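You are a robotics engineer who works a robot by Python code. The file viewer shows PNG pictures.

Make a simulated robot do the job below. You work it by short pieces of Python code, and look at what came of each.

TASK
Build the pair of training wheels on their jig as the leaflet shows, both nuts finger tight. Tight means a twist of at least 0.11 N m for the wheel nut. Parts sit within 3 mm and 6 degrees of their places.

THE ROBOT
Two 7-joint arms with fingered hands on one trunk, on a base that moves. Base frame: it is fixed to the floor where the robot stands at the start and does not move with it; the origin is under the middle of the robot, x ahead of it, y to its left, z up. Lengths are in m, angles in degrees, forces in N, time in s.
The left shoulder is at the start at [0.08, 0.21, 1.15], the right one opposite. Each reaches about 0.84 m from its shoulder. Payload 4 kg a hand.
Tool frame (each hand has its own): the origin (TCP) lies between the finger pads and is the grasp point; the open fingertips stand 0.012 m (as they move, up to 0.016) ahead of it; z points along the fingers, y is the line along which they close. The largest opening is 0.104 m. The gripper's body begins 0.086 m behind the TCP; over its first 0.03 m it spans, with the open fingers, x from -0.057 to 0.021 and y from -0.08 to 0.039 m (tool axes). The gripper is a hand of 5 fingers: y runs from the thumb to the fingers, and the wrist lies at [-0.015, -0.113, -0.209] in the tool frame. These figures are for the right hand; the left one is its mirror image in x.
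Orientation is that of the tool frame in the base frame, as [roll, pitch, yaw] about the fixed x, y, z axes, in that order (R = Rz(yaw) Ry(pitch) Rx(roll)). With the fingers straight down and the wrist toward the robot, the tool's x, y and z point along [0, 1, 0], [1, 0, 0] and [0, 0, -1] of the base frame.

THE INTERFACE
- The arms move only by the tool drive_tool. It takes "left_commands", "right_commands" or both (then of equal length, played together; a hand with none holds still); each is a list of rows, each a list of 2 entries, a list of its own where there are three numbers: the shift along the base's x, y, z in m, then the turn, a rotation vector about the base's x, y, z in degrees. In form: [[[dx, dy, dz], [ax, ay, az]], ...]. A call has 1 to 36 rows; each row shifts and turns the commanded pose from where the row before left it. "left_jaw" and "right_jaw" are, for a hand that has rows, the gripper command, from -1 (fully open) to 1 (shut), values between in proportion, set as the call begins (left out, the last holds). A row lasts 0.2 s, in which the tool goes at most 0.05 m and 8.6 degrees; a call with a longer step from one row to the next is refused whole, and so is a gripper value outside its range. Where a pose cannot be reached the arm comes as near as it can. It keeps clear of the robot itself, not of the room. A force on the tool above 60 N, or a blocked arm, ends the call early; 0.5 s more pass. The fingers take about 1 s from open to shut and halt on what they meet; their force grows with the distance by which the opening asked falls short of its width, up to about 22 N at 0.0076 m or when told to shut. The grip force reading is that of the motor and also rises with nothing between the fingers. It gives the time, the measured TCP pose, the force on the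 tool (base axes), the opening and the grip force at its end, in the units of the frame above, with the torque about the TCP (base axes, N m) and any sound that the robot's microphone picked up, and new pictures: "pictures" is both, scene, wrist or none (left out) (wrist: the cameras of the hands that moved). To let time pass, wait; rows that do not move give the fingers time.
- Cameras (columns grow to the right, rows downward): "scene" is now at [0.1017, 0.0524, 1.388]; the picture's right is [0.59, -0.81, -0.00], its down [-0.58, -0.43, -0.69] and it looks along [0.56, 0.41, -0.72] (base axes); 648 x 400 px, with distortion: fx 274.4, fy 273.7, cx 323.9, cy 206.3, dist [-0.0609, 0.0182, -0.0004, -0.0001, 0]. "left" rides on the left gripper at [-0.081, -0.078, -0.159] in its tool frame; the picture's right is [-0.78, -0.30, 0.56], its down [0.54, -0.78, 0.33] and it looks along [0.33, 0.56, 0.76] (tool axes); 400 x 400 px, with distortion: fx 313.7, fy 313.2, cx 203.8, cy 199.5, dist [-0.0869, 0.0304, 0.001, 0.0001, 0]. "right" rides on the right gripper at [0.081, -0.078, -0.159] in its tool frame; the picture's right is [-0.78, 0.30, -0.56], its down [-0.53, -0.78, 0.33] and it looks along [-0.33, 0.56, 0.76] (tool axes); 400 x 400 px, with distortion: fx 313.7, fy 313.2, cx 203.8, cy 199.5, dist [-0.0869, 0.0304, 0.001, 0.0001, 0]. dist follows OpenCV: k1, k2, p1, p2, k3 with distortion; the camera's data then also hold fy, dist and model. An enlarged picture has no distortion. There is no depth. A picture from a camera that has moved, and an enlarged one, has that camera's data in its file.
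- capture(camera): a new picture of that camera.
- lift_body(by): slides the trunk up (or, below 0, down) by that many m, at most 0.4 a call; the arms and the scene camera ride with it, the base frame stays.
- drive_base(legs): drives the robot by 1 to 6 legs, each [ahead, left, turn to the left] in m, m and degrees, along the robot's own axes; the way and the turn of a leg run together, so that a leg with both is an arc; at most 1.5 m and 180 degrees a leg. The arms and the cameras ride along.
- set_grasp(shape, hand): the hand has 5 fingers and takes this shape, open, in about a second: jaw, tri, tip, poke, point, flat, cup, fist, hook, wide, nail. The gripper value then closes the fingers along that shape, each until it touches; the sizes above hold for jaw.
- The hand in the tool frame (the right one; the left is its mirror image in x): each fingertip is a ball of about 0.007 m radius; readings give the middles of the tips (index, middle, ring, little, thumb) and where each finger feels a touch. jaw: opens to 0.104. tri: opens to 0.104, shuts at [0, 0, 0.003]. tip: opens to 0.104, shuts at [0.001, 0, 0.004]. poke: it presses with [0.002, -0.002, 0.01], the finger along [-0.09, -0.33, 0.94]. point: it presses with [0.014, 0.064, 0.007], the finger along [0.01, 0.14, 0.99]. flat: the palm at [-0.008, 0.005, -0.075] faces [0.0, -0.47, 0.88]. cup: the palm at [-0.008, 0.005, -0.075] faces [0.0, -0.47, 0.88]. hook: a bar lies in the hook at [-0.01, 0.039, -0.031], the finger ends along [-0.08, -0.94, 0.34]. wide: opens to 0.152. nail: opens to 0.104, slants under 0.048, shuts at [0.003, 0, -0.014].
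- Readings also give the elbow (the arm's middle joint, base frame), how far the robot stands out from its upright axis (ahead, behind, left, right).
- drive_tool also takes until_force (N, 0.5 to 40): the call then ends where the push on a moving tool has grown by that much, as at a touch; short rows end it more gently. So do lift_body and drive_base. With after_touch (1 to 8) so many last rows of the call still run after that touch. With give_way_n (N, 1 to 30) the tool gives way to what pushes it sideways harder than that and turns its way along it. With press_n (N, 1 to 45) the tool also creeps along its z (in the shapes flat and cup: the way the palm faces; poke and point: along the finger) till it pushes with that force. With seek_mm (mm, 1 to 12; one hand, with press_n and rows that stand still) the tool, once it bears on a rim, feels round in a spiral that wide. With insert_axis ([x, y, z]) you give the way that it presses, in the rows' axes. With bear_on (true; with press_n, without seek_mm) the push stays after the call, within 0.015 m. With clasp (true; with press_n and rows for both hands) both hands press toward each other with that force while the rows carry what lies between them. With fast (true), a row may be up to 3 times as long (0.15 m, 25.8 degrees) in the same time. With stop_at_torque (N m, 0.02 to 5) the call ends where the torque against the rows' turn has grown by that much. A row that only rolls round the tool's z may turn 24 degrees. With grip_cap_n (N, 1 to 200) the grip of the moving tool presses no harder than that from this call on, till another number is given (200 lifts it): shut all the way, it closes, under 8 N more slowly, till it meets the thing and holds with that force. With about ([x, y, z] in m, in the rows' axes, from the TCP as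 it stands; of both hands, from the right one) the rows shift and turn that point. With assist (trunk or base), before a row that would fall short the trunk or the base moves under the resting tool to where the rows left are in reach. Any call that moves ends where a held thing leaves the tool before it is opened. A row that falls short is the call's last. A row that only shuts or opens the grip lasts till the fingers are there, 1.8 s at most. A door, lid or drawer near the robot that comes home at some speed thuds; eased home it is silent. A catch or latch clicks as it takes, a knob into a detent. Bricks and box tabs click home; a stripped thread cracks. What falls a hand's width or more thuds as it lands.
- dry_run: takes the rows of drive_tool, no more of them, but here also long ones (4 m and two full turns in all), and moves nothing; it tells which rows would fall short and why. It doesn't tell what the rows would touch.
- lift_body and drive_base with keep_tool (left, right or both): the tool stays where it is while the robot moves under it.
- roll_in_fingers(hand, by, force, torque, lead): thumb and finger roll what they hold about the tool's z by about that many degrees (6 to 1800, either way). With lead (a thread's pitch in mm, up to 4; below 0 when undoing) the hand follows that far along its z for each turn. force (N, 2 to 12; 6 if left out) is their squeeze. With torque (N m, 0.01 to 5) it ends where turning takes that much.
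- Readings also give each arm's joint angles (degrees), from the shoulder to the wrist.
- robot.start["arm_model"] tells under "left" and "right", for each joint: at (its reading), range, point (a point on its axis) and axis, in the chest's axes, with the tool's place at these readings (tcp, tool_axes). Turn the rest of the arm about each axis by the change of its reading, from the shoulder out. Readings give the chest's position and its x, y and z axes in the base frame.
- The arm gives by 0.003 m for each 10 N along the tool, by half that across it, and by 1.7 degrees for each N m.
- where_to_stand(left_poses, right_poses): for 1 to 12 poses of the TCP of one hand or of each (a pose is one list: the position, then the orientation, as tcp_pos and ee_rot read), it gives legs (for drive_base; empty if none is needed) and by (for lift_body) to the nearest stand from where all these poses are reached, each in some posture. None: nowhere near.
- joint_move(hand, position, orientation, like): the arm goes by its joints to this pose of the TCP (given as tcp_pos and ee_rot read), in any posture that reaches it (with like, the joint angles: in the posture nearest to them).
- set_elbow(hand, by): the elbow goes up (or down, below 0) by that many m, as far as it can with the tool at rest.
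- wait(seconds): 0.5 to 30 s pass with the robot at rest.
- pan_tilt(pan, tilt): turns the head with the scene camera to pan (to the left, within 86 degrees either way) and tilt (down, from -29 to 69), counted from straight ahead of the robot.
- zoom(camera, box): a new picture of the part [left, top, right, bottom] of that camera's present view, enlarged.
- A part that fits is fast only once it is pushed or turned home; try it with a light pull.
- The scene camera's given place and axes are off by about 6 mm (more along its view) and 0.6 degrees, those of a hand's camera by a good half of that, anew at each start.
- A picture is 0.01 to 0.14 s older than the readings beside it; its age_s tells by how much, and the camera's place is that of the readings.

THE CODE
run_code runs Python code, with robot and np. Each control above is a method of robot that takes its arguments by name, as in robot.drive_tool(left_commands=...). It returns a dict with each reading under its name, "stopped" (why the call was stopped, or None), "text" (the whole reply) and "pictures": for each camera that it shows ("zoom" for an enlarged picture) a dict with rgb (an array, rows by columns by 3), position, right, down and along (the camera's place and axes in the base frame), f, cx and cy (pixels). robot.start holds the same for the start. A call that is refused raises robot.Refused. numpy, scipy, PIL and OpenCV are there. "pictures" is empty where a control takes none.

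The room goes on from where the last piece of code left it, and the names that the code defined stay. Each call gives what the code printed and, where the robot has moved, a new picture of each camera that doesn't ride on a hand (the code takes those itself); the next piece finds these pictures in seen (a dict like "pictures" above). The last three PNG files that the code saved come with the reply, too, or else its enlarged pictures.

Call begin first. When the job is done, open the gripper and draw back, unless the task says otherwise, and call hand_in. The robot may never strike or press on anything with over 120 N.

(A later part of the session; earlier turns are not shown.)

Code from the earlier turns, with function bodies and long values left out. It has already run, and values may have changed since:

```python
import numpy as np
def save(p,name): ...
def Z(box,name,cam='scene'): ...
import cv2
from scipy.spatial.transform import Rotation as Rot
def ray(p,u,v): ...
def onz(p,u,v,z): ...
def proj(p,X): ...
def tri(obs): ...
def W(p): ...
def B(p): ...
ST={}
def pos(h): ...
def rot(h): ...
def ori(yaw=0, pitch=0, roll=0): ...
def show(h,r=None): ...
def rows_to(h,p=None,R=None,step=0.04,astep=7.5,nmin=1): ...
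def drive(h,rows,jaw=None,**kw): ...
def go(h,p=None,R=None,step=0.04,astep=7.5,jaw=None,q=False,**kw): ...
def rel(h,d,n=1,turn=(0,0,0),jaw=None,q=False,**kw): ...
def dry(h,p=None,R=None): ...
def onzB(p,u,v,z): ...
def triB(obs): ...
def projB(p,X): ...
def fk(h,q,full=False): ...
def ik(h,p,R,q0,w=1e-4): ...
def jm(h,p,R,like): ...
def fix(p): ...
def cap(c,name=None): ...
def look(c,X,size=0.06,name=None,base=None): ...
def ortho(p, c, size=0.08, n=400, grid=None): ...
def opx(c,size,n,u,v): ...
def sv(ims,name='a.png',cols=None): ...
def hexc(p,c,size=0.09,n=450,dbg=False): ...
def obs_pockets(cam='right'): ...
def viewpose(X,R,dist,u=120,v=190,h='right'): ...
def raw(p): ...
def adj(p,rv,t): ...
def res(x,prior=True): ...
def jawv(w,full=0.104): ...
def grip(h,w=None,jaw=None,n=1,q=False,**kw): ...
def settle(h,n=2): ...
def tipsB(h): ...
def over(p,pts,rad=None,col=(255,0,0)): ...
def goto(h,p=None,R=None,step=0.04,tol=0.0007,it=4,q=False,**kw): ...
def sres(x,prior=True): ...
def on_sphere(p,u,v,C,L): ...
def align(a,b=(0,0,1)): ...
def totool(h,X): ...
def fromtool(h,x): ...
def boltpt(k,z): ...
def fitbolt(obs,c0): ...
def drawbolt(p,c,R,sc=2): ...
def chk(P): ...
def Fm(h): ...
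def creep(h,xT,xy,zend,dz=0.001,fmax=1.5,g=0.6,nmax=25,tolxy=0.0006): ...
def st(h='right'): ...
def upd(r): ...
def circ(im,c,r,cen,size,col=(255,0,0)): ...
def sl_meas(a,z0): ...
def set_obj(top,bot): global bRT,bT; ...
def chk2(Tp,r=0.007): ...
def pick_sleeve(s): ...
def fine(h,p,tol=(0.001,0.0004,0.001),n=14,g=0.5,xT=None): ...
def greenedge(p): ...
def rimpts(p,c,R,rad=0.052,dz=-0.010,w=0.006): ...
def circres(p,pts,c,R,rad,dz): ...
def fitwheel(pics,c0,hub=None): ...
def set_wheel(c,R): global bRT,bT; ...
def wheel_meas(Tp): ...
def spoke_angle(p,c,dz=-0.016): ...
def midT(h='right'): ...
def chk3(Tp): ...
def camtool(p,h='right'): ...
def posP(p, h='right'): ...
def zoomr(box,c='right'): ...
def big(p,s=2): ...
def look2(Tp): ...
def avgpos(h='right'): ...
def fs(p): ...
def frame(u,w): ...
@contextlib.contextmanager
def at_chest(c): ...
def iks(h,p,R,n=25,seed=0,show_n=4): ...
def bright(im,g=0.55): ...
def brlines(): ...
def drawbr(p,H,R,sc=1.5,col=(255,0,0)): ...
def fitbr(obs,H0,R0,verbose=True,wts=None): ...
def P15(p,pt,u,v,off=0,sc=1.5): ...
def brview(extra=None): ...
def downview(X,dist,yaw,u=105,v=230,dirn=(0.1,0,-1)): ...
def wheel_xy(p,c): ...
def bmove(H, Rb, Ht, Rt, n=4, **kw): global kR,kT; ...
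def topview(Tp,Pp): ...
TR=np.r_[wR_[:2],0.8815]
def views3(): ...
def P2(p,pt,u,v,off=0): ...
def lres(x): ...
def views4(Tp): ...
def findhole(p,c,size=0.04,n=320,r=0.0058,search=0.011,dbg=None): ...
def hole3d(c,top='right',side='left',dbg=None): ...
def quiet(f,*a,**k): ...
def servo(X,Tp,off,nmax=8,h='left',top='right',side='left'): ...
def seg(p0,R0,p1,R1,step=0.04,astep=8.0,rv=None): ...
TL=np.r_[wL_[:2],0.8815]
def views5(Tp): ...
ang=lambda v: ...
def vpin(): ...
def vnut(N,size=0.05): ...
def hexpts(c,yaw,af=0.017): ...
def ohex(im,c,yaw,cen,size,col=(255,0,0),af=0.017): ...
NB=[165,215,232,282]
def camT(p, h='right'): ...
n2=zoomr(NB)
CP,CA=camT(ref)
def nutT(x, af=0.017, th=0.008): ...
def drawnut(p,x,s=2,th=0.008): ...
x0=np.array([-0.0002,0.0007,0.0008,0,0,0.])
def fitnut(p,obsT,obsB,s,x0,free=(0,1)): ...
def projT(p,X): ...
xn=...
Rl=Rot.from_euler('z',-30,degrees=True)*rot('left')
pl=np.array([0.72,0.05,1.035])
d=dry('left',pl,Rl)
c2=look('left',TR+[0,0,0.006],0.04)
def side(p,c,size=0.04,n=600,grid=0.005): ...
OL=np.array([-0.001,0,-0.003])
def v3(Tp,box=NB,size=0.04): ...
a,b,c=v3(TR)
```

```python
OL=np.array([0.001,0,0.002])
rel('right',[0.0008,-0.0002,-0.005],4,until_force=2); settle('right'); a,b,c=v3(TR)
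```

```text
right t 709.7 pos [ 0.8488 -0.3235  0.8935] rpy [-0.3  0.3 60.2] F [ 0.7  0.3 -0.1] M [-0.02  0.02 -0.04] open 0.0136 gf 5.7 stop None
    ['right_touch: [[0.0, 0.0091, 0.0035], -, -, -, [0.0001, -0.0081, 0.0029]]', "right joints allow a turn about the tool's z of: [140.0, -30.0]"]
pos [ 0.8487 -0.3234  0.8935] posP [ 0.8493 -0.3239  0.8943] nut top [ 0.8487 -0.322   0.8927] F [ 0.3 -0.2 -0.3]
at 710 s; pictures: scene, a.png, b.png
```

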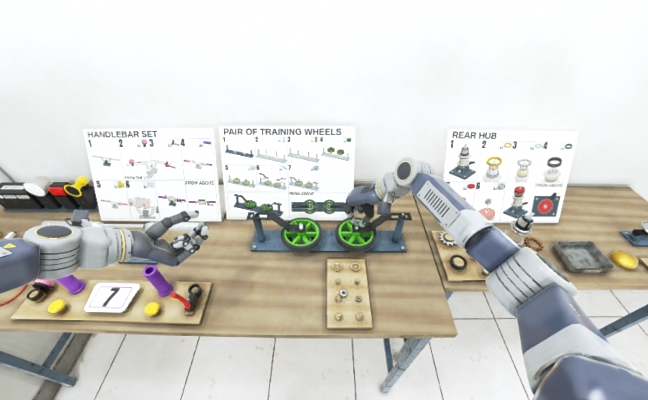

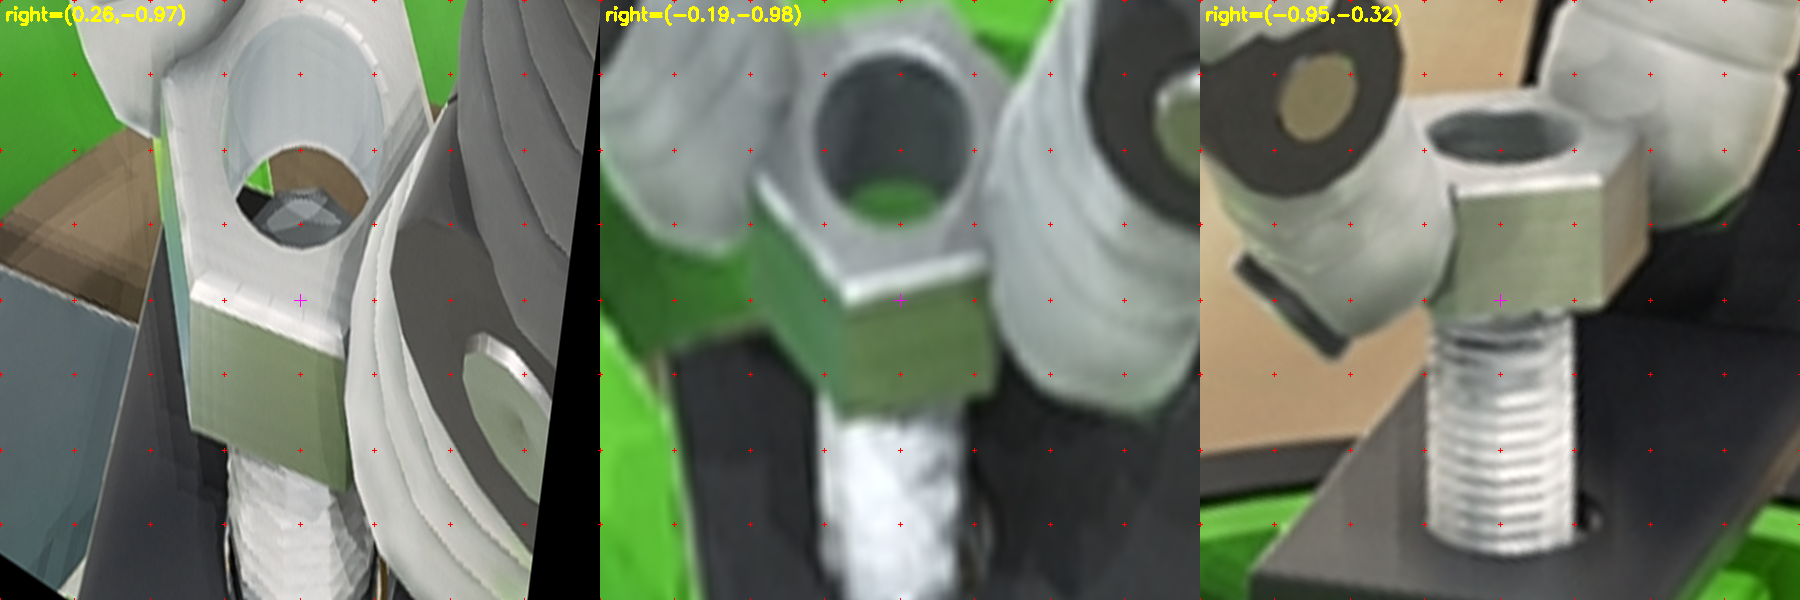

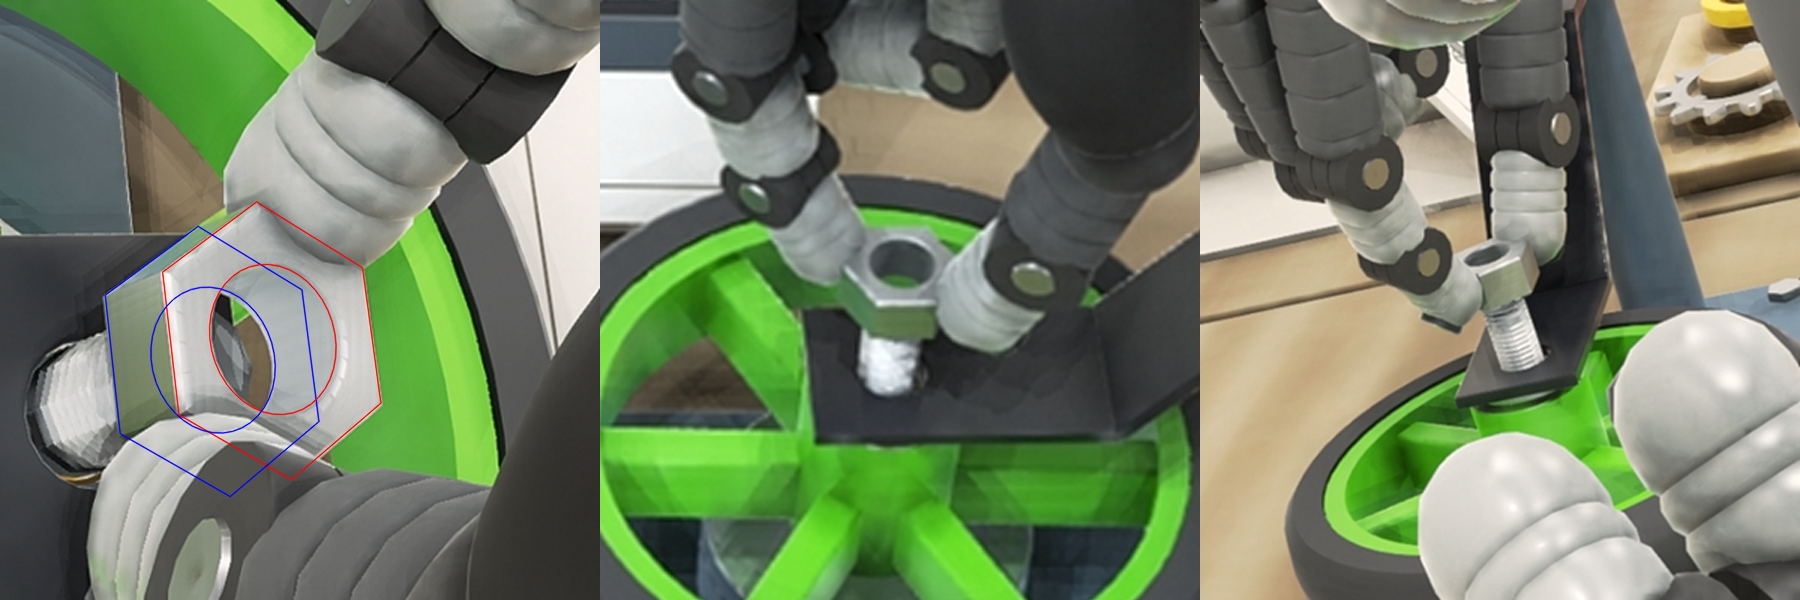

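```python
rel('right',[0,0,-0.008],16,until_force=2); settle('right'); a,b,c=v3(TR)
```

```text
right t 713.9 pos [ 0.8486 -0.325   0.8855] rpy [-0.2  0.3 60.2] F [-0.4  0.2  0.1] M [-0.04  0.02  0.01] open 0.0151 gf 5.5 stop None
    ['right_touch: [[0.0, 0.0089, 0.0036], -, -, -, [0.0002, -0.0082, 0.0026]]', "right joints allow a turn about the tool's z of: [140.0, -30.0]"]
pos [ 0.8488 -0.325   0.8857] posP [ 0.8495 -0.3248  0.8844] nut top [ 0.8487 -0.3235  0.8849] F [-0.2 -0.1 -0.3]
at 714 s; pictures: scene, a.png, b.png
```

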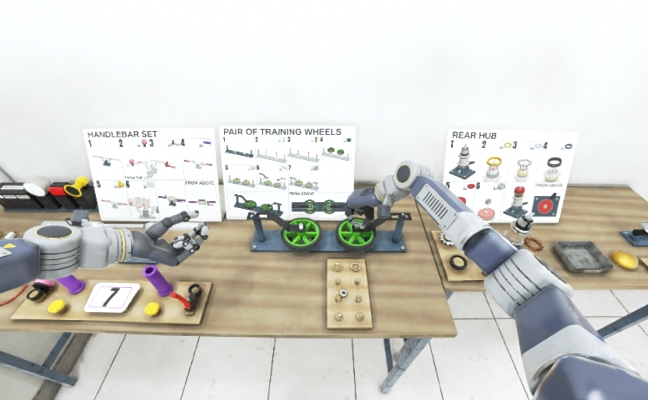

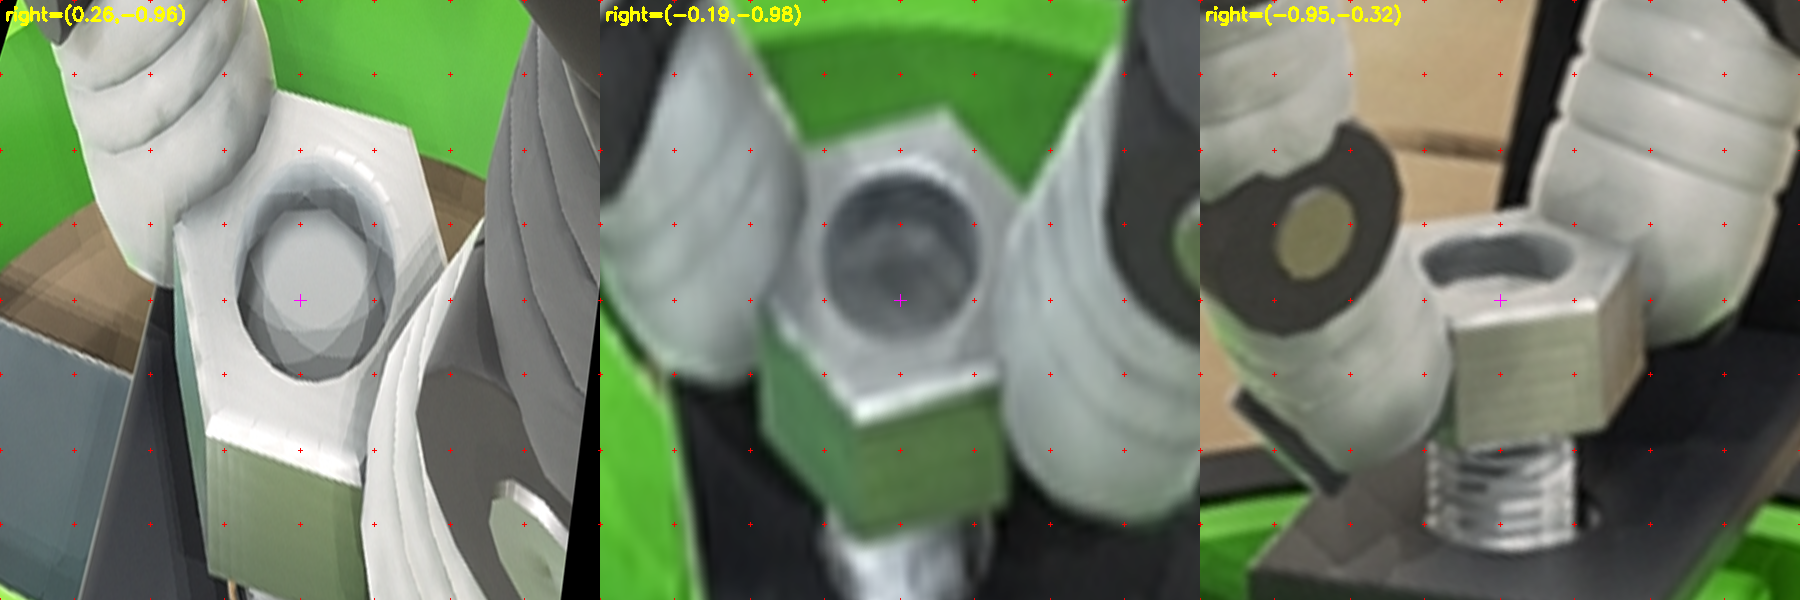

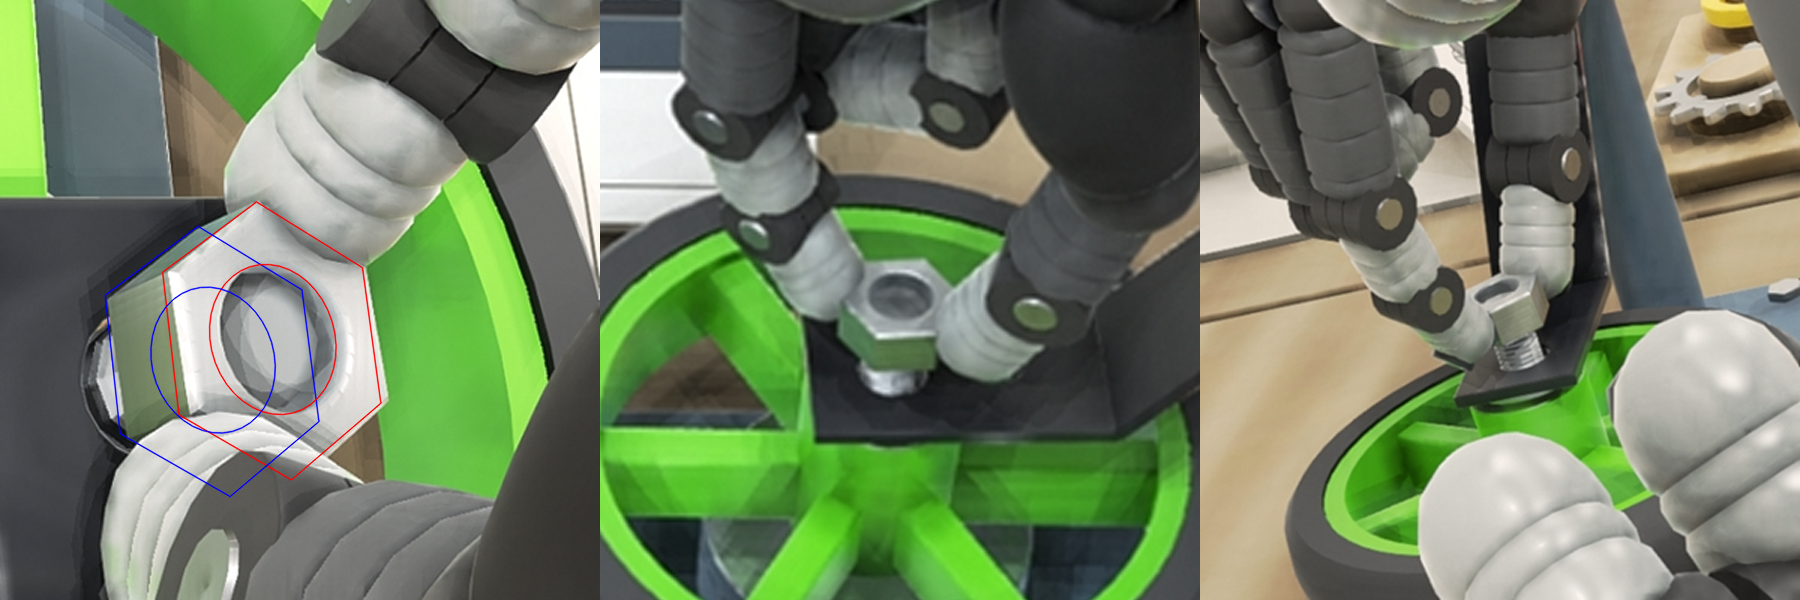

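```python
TRv=TR+[0,0,-0.006]
rel('right',[0,0.0007,-0.004],8,until_force=1.5); settle('right'); a,b,c=v3(TRv)
```

```text
right t 716.4 pos [ 0.8506 -0.3229  0.8826] rpy [-0.2  0.3 60.2] F [ 0.3  0.9 -0.5] M [0.   0.01 0.  ] open 0.0152 gf 6.3 stop stopped in row 7 (right hand): the force on the tool changed by as much as was asked; the commanded pose now lies on the row's line, as far along as the tool got
    ['right_touch: [[0.0, 0.0088, 0.0044], -, -, -, [-0.0007, -0.0077, 0.002]]', "right joints allow a turn about the tool's z of: [140.0, -30.0]", "stopped in row 7 (right hand): the force on the tool changed by as much as was asked; the commanded pose now lies on the row's line, as far along as the tool got"]
pos [ 0.8508 -0.323   0.883 ] posP [ 0.8492 -0.3227  0.8824] nut top [ 0.8508 -0.3215  0.8822] F [-0.   0.1 -0.2]
at 717 s; pictures: scene, a.png, b.png
```

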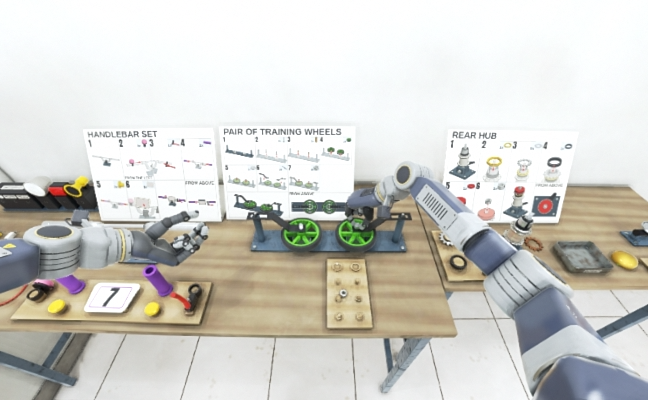

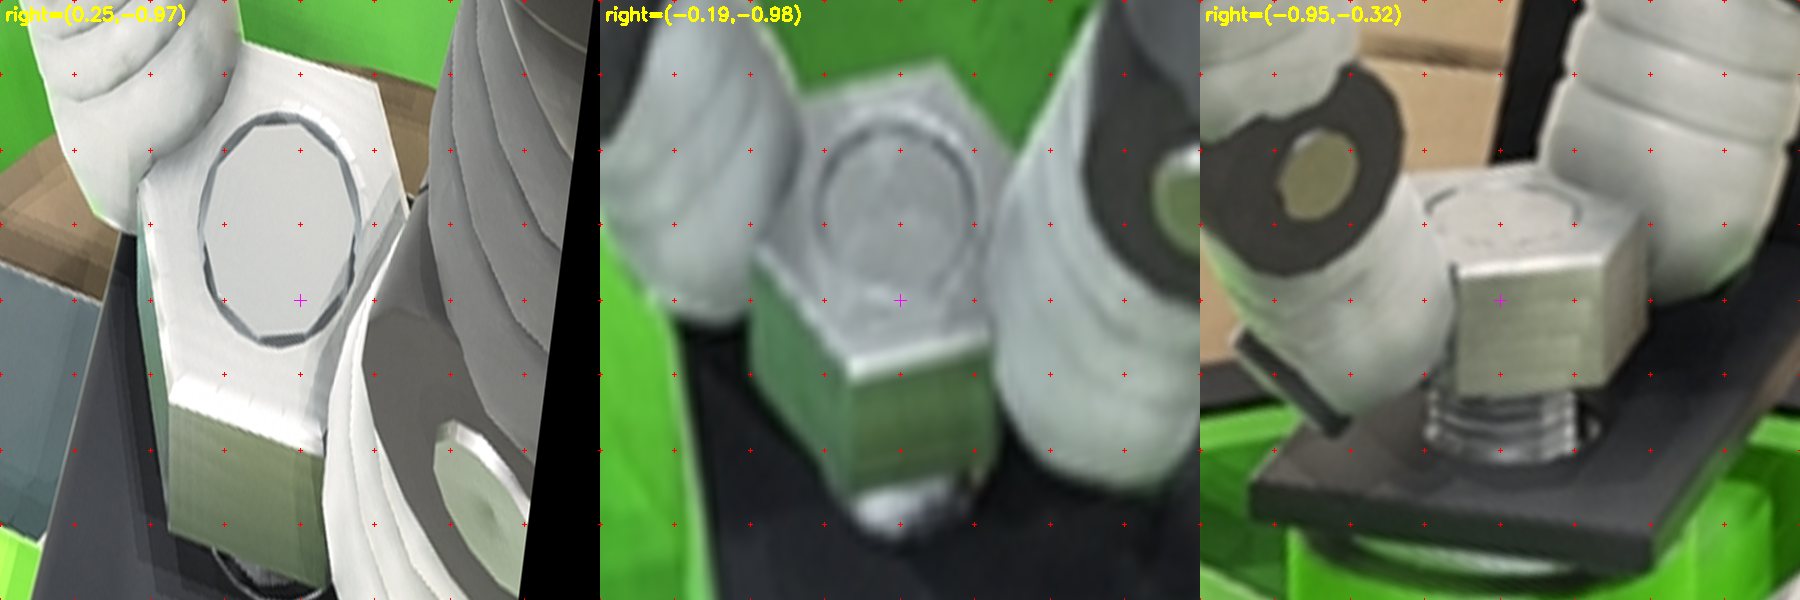

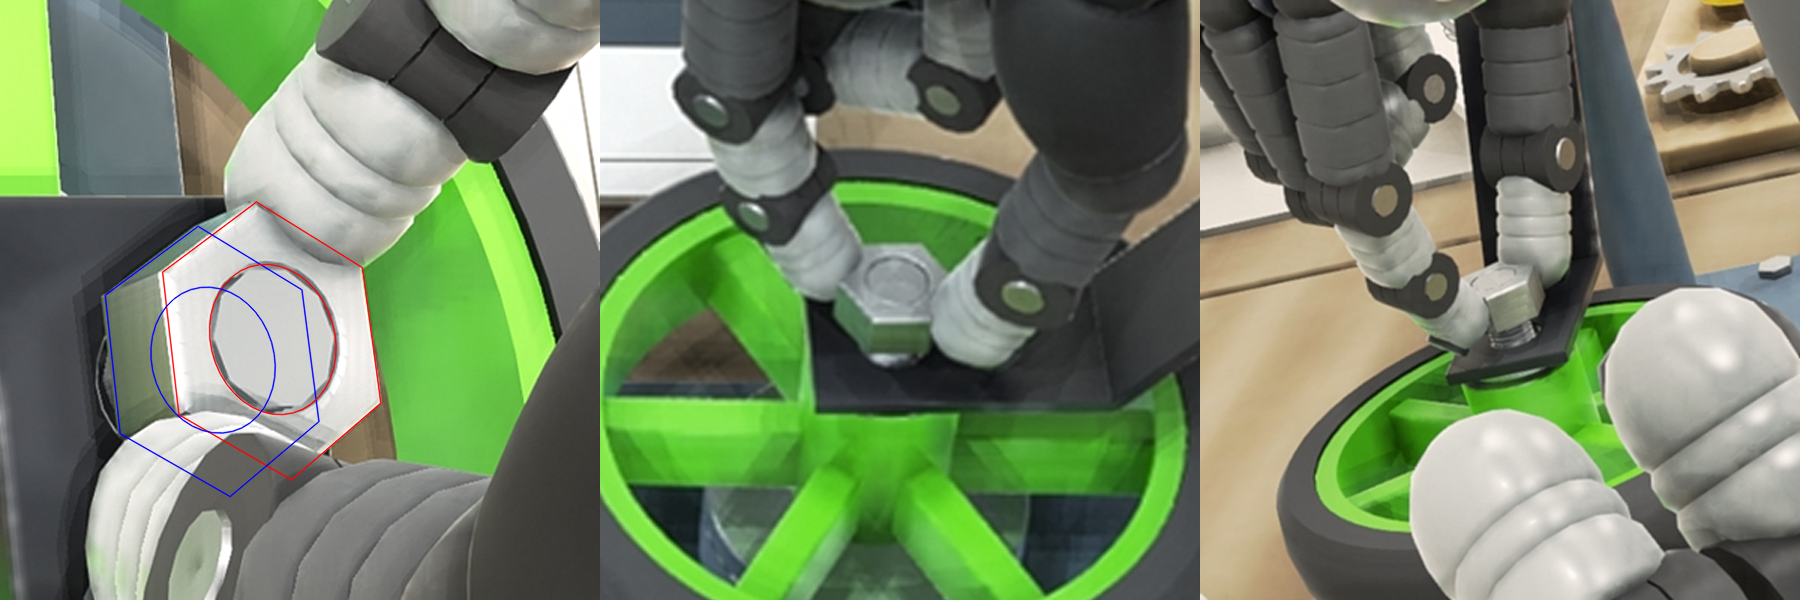

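```python
rel('right',[0,0,-0.003],6,until_force=2.5); settle('right'); a,b,c=v3(TRv)
```

```text
right t 718.2 pos [ 0.8497 -0.3242  0.8824] rpy [-0.2  0.5 60.1] F [-0.5 -0.8  0. ] M [-0.02 -0.   -0.06] open 0.0123 gf 6.5 stop stopped in row 4 (right hand): the force on the tool changed by as much as was asked; the commanded pose now lies on the row's line, as far along as the tool got
    ['right_touch: [[-0.0003, 0.009, 0.0045], -, -, -, [-0.0006, -0.008, 0.0033]]', "right joints allow a turn about the tool's z of: [140.0, -30.0]", "stopped in row 4 (right hand): the force on the tool changed by as much as was asked; the commanded pose now lies on the row's line, as far along as the tool got"]
pos [ 0.8498 -0.3238  0.8822] posP [ 0.849  -0.323   0.8831] nut top [ 0.8497 -0.3223  0.8814] F [-0.1 -0.5  1. ]
at 719 s; pictures: scene, a.png, b.png
```

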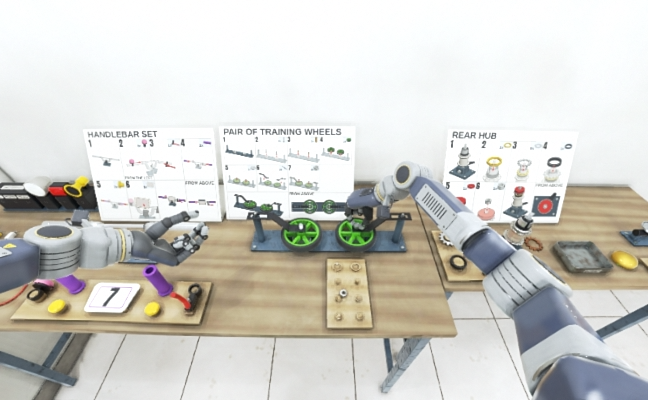

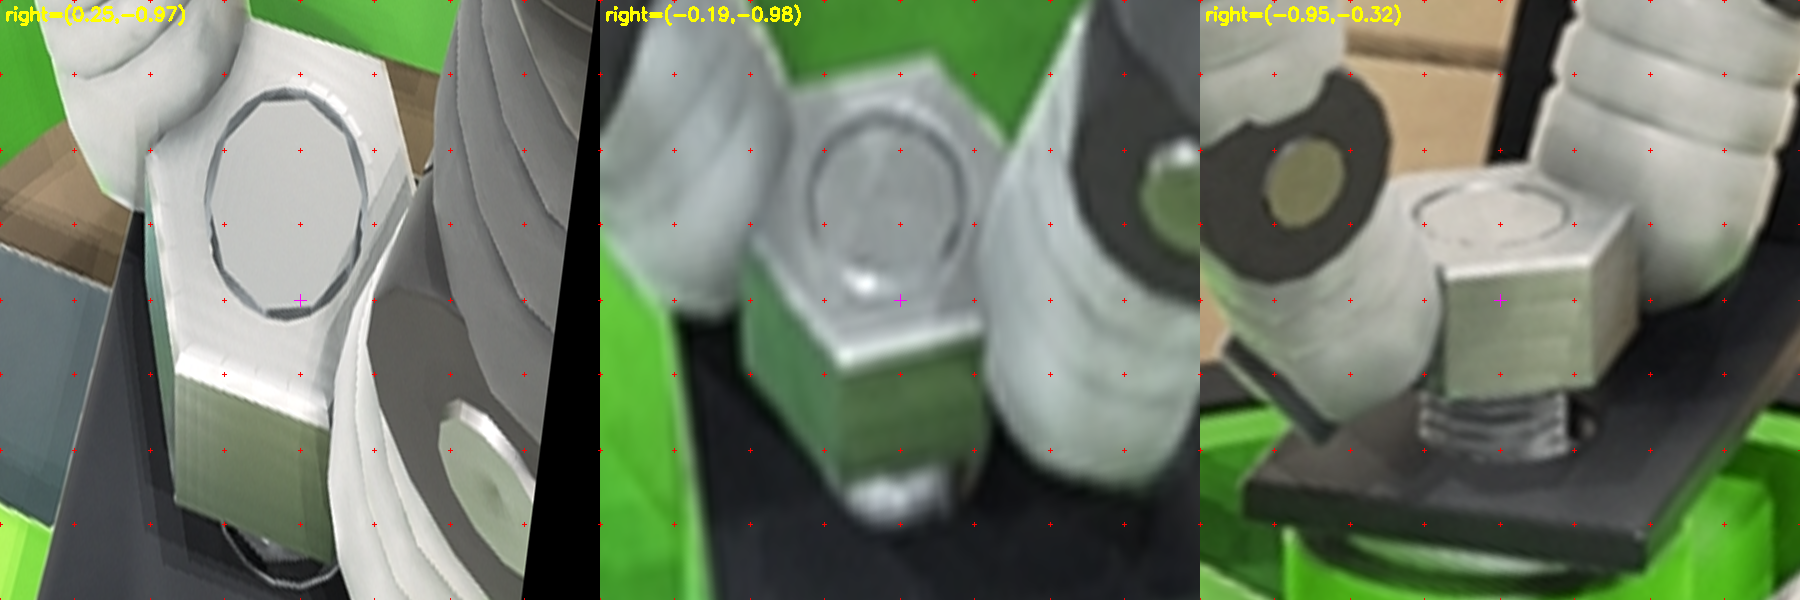

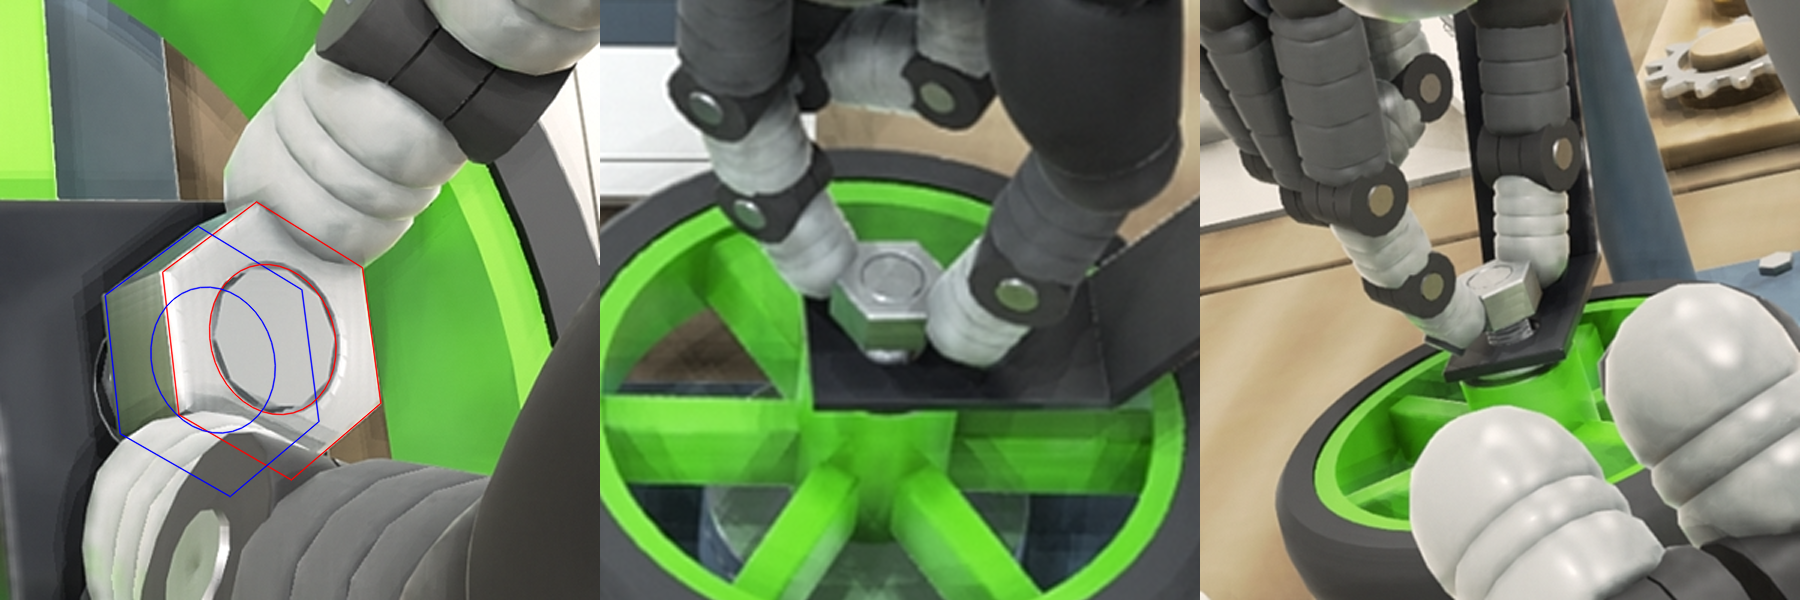

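```python
rel('right',[-0.0005,-0.0005,0],1,q=True)
r=upd(robot.roll_in_fingers(hand='right',by=360,force=5,torque=0.1,lead=1.5)); show('right',r); print(ST['right_fingertips'])
settle('right'); a,b,c=v3(TRv)
```

```text
right t 737.6 pos [ 0.8492 -0.3246  0.8815] rpy [-0.2  0.3 60.1] F [-0.7 -0.9  0.2] M [ 0.02  0.01 -0.02] open 0.0191 gf 0.0 stop None
    ['fingers rolled: 362.0', 'strokes: 9']
[[0.0061, 0.0175, 0.0039], [-0.008, -0.0033, -0.0502], [-0.0246, -0.0055, -0.0593], [-0.0369, -0.0059, -0.065], [-0.0068, -0.0166, 0.0036]]
pos [ 0.8493 -0.3247  0.8817] posP [ 0.8488 -0.3237  0.8812] nut top [ 0.8493 -0.3232  0.8809] F [-0.3 -0.4  0.2]
at 738 s; pictures: scene, a.png, b.png
```

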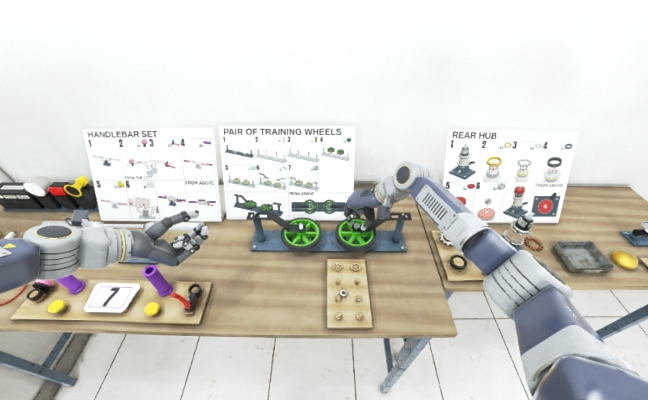

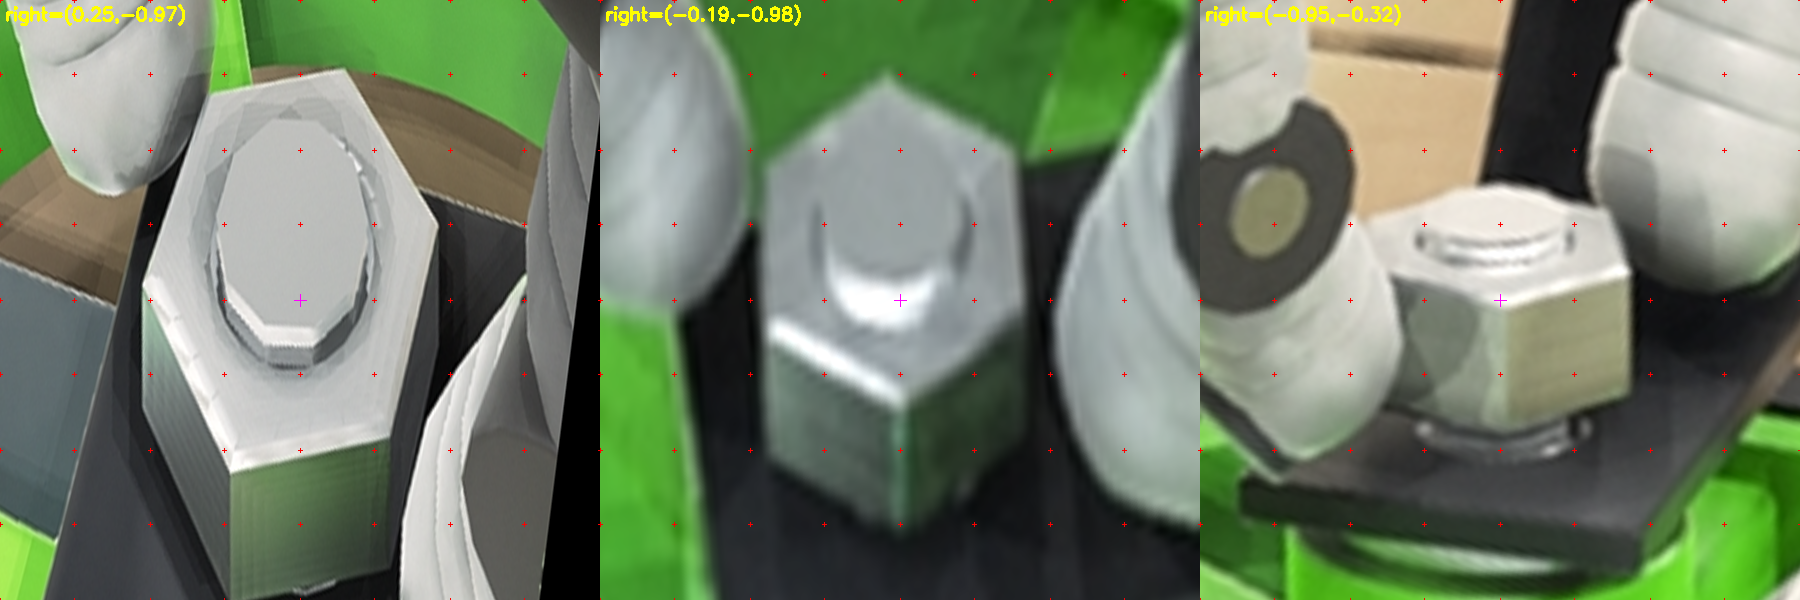

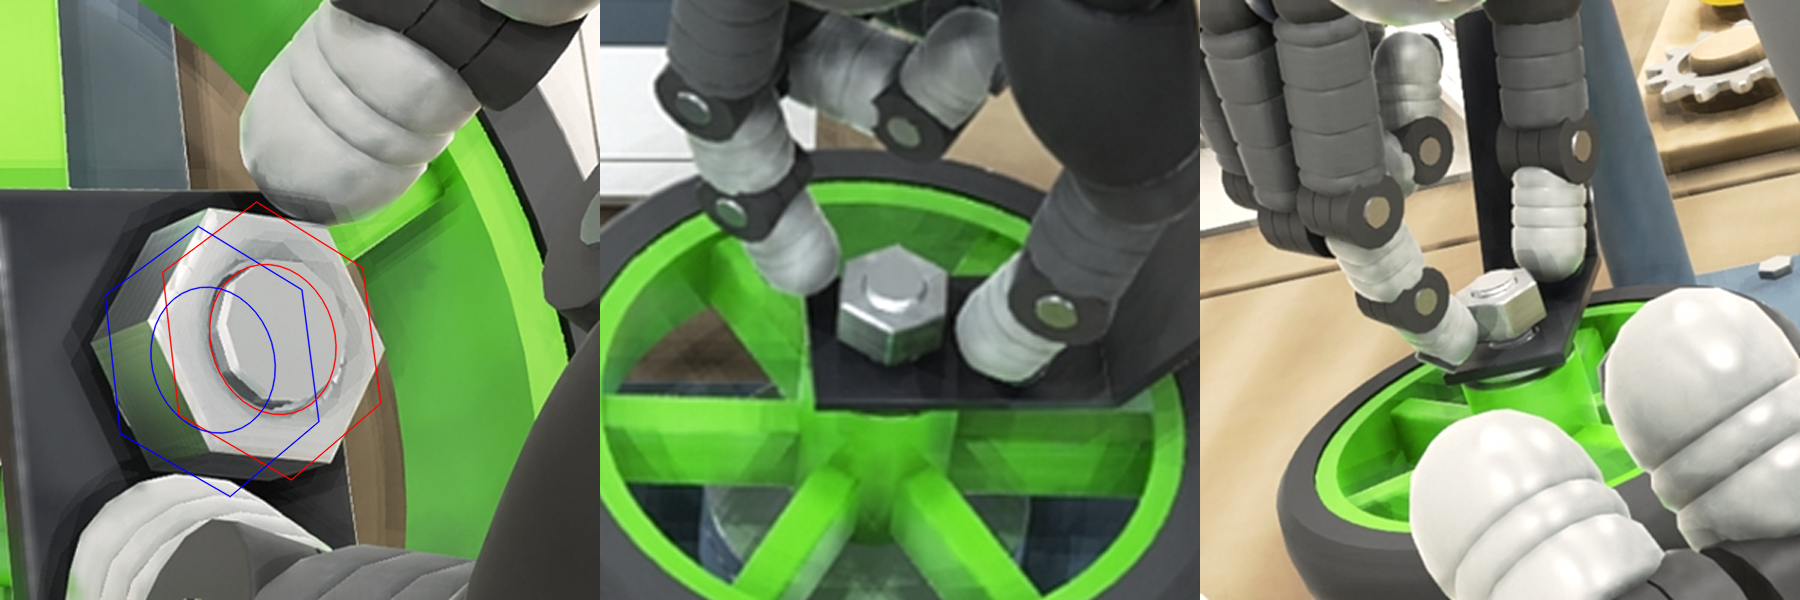

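```python
r=upd(robot.roll_in_fingers(hand='right',by=660,force=5,torque=0.1,lead=1.4)); show('right',r); print(ST['right_fingertips'])
settle('right'); a,b,c=v3(TRv)
```

```text
right t 772.3 pos [ 0.8497 -0.3233  0.8787] rpy [-0.1  0.4 60.1] F [-0.5  0.4  1.2] M [-0.04 -0.01  0.01] open 0.0241 gf 0.0 stop None
    ['left_mean force: [0.02, -0.05, 0.13]', 'right_mean force: [0.14, 0.6, -0.01]', 'right_touch: [-, -, -, -, [-0.0008, -0.0225, 0.0124]]', 'fingers rolled: 658.0', 'strokes: 16']
[[0.0036, 0.0188, 0.0042], [-0.0077, -0.0032, -0.0491], [-0.0248, -0.0069, -0.0567], [-0.0355, -0.0071, -0.0634], [-0.0039, -0.0186, 0.0018]]
pos [ 0.85   -0.3233  0.8789] posP [ 0.8489 -0.3245  0.8791] nut top [ 0.8499 -0.3219  0.8781] F [ 0.4 -0.2  1. ]
at 773 s; pictures: scene, a.png, b.png
```

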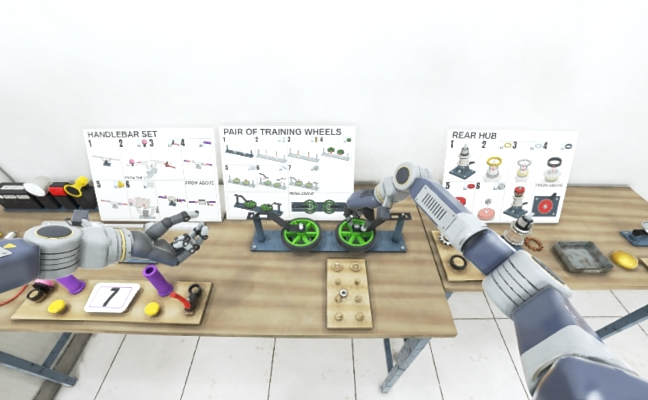

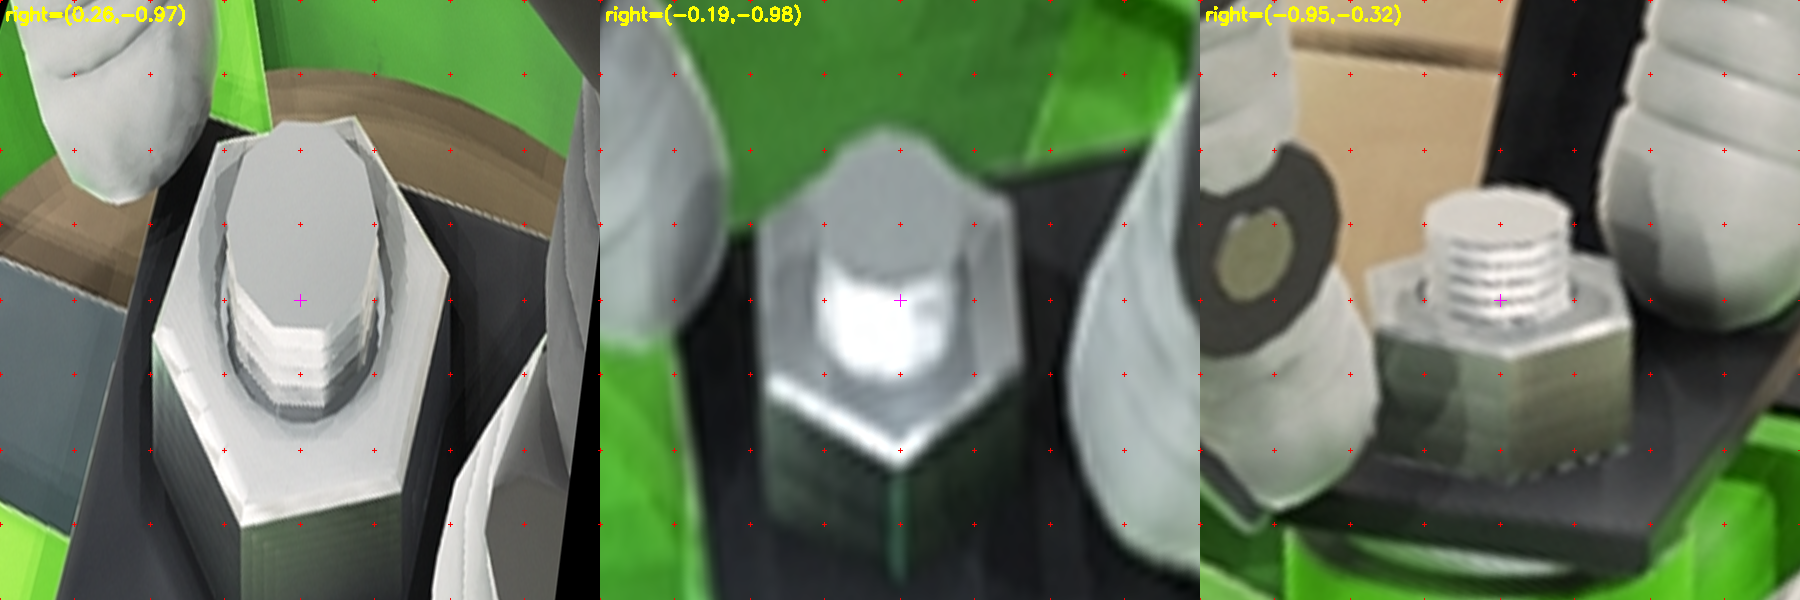

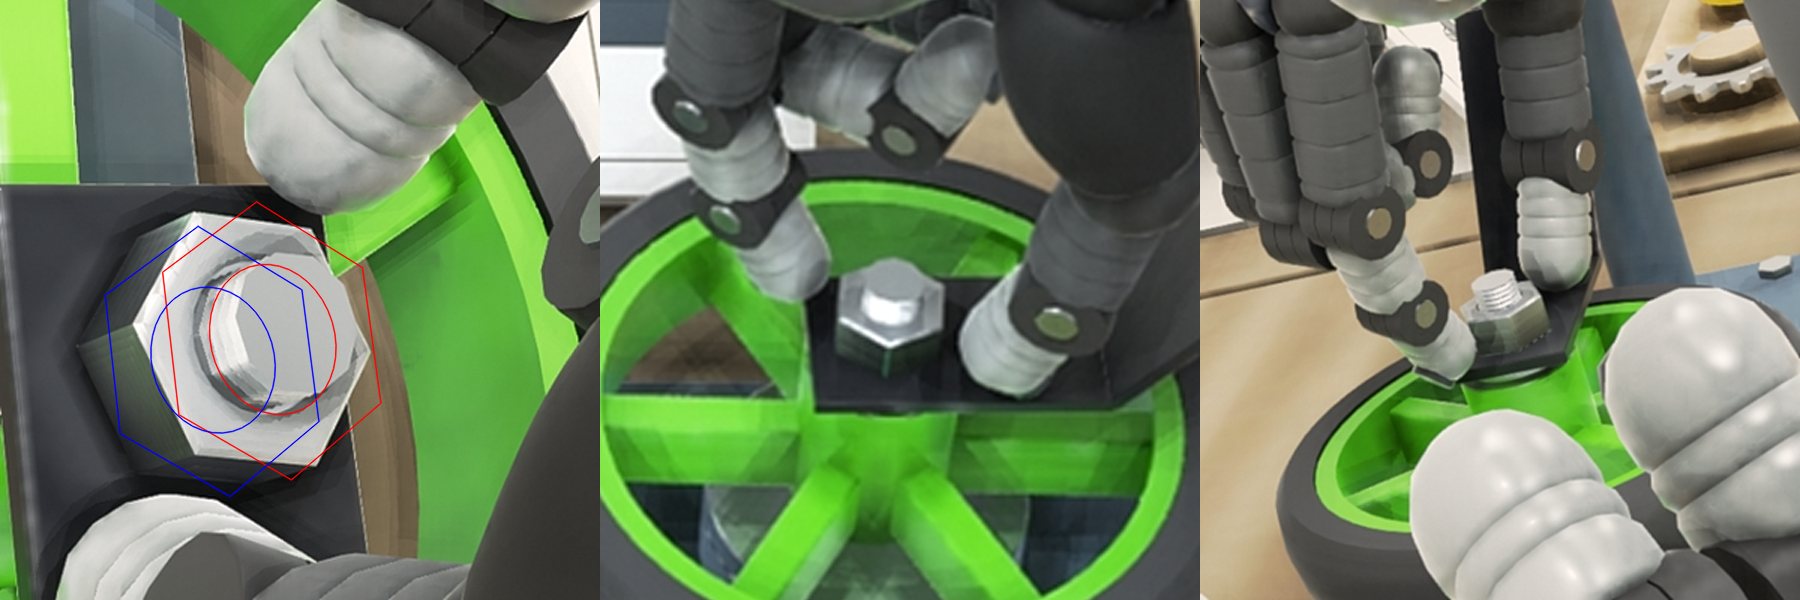

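```python
r=upd(robot.roll_in_fingers(hand='right',by=420,force=5,torque=0.05)); show('right',r); print(ST['right_fingertips'])
settle('right'); a,b,c=v3(TRv)
```

```text
right t 797.2 pos [ 0.8497 -0.3234  0.8787] rpy [-0.1  0.4 60.1] F [ 0.5 -0.3  0.4] M [-0.01 -0.   -0.01] open 0.0228 gf 0.1 stop None
    ['left_mean force: [-0.05, 0.03, 0.03]', 'right_mean force: [0.0, 1.43, 1.83]', 'right_touch: [-, -, -, -, [-0.0022, -0.0222, 0.0126]]', 'fingers rolled: 423.0', 'strokes: 11']
[[0.005, 0.0169, 0.0041], [-0.0089, -0.0025, -0.0492], [-0.0251, -0.0063, -0.0563], [-0.0361, -0.007, -0.063], [-0.005, -0.0189, 0.0018]]
pos [ 0.8499 -0.3232  0.8792] posP [ 0.8489 -0.3244  0.8793] nut top [ 0.8499 -0.3218  0.8784] F [ 0.3 -0.4  1.6]
at 798 s; pictures: scene, a.png, b.png
```

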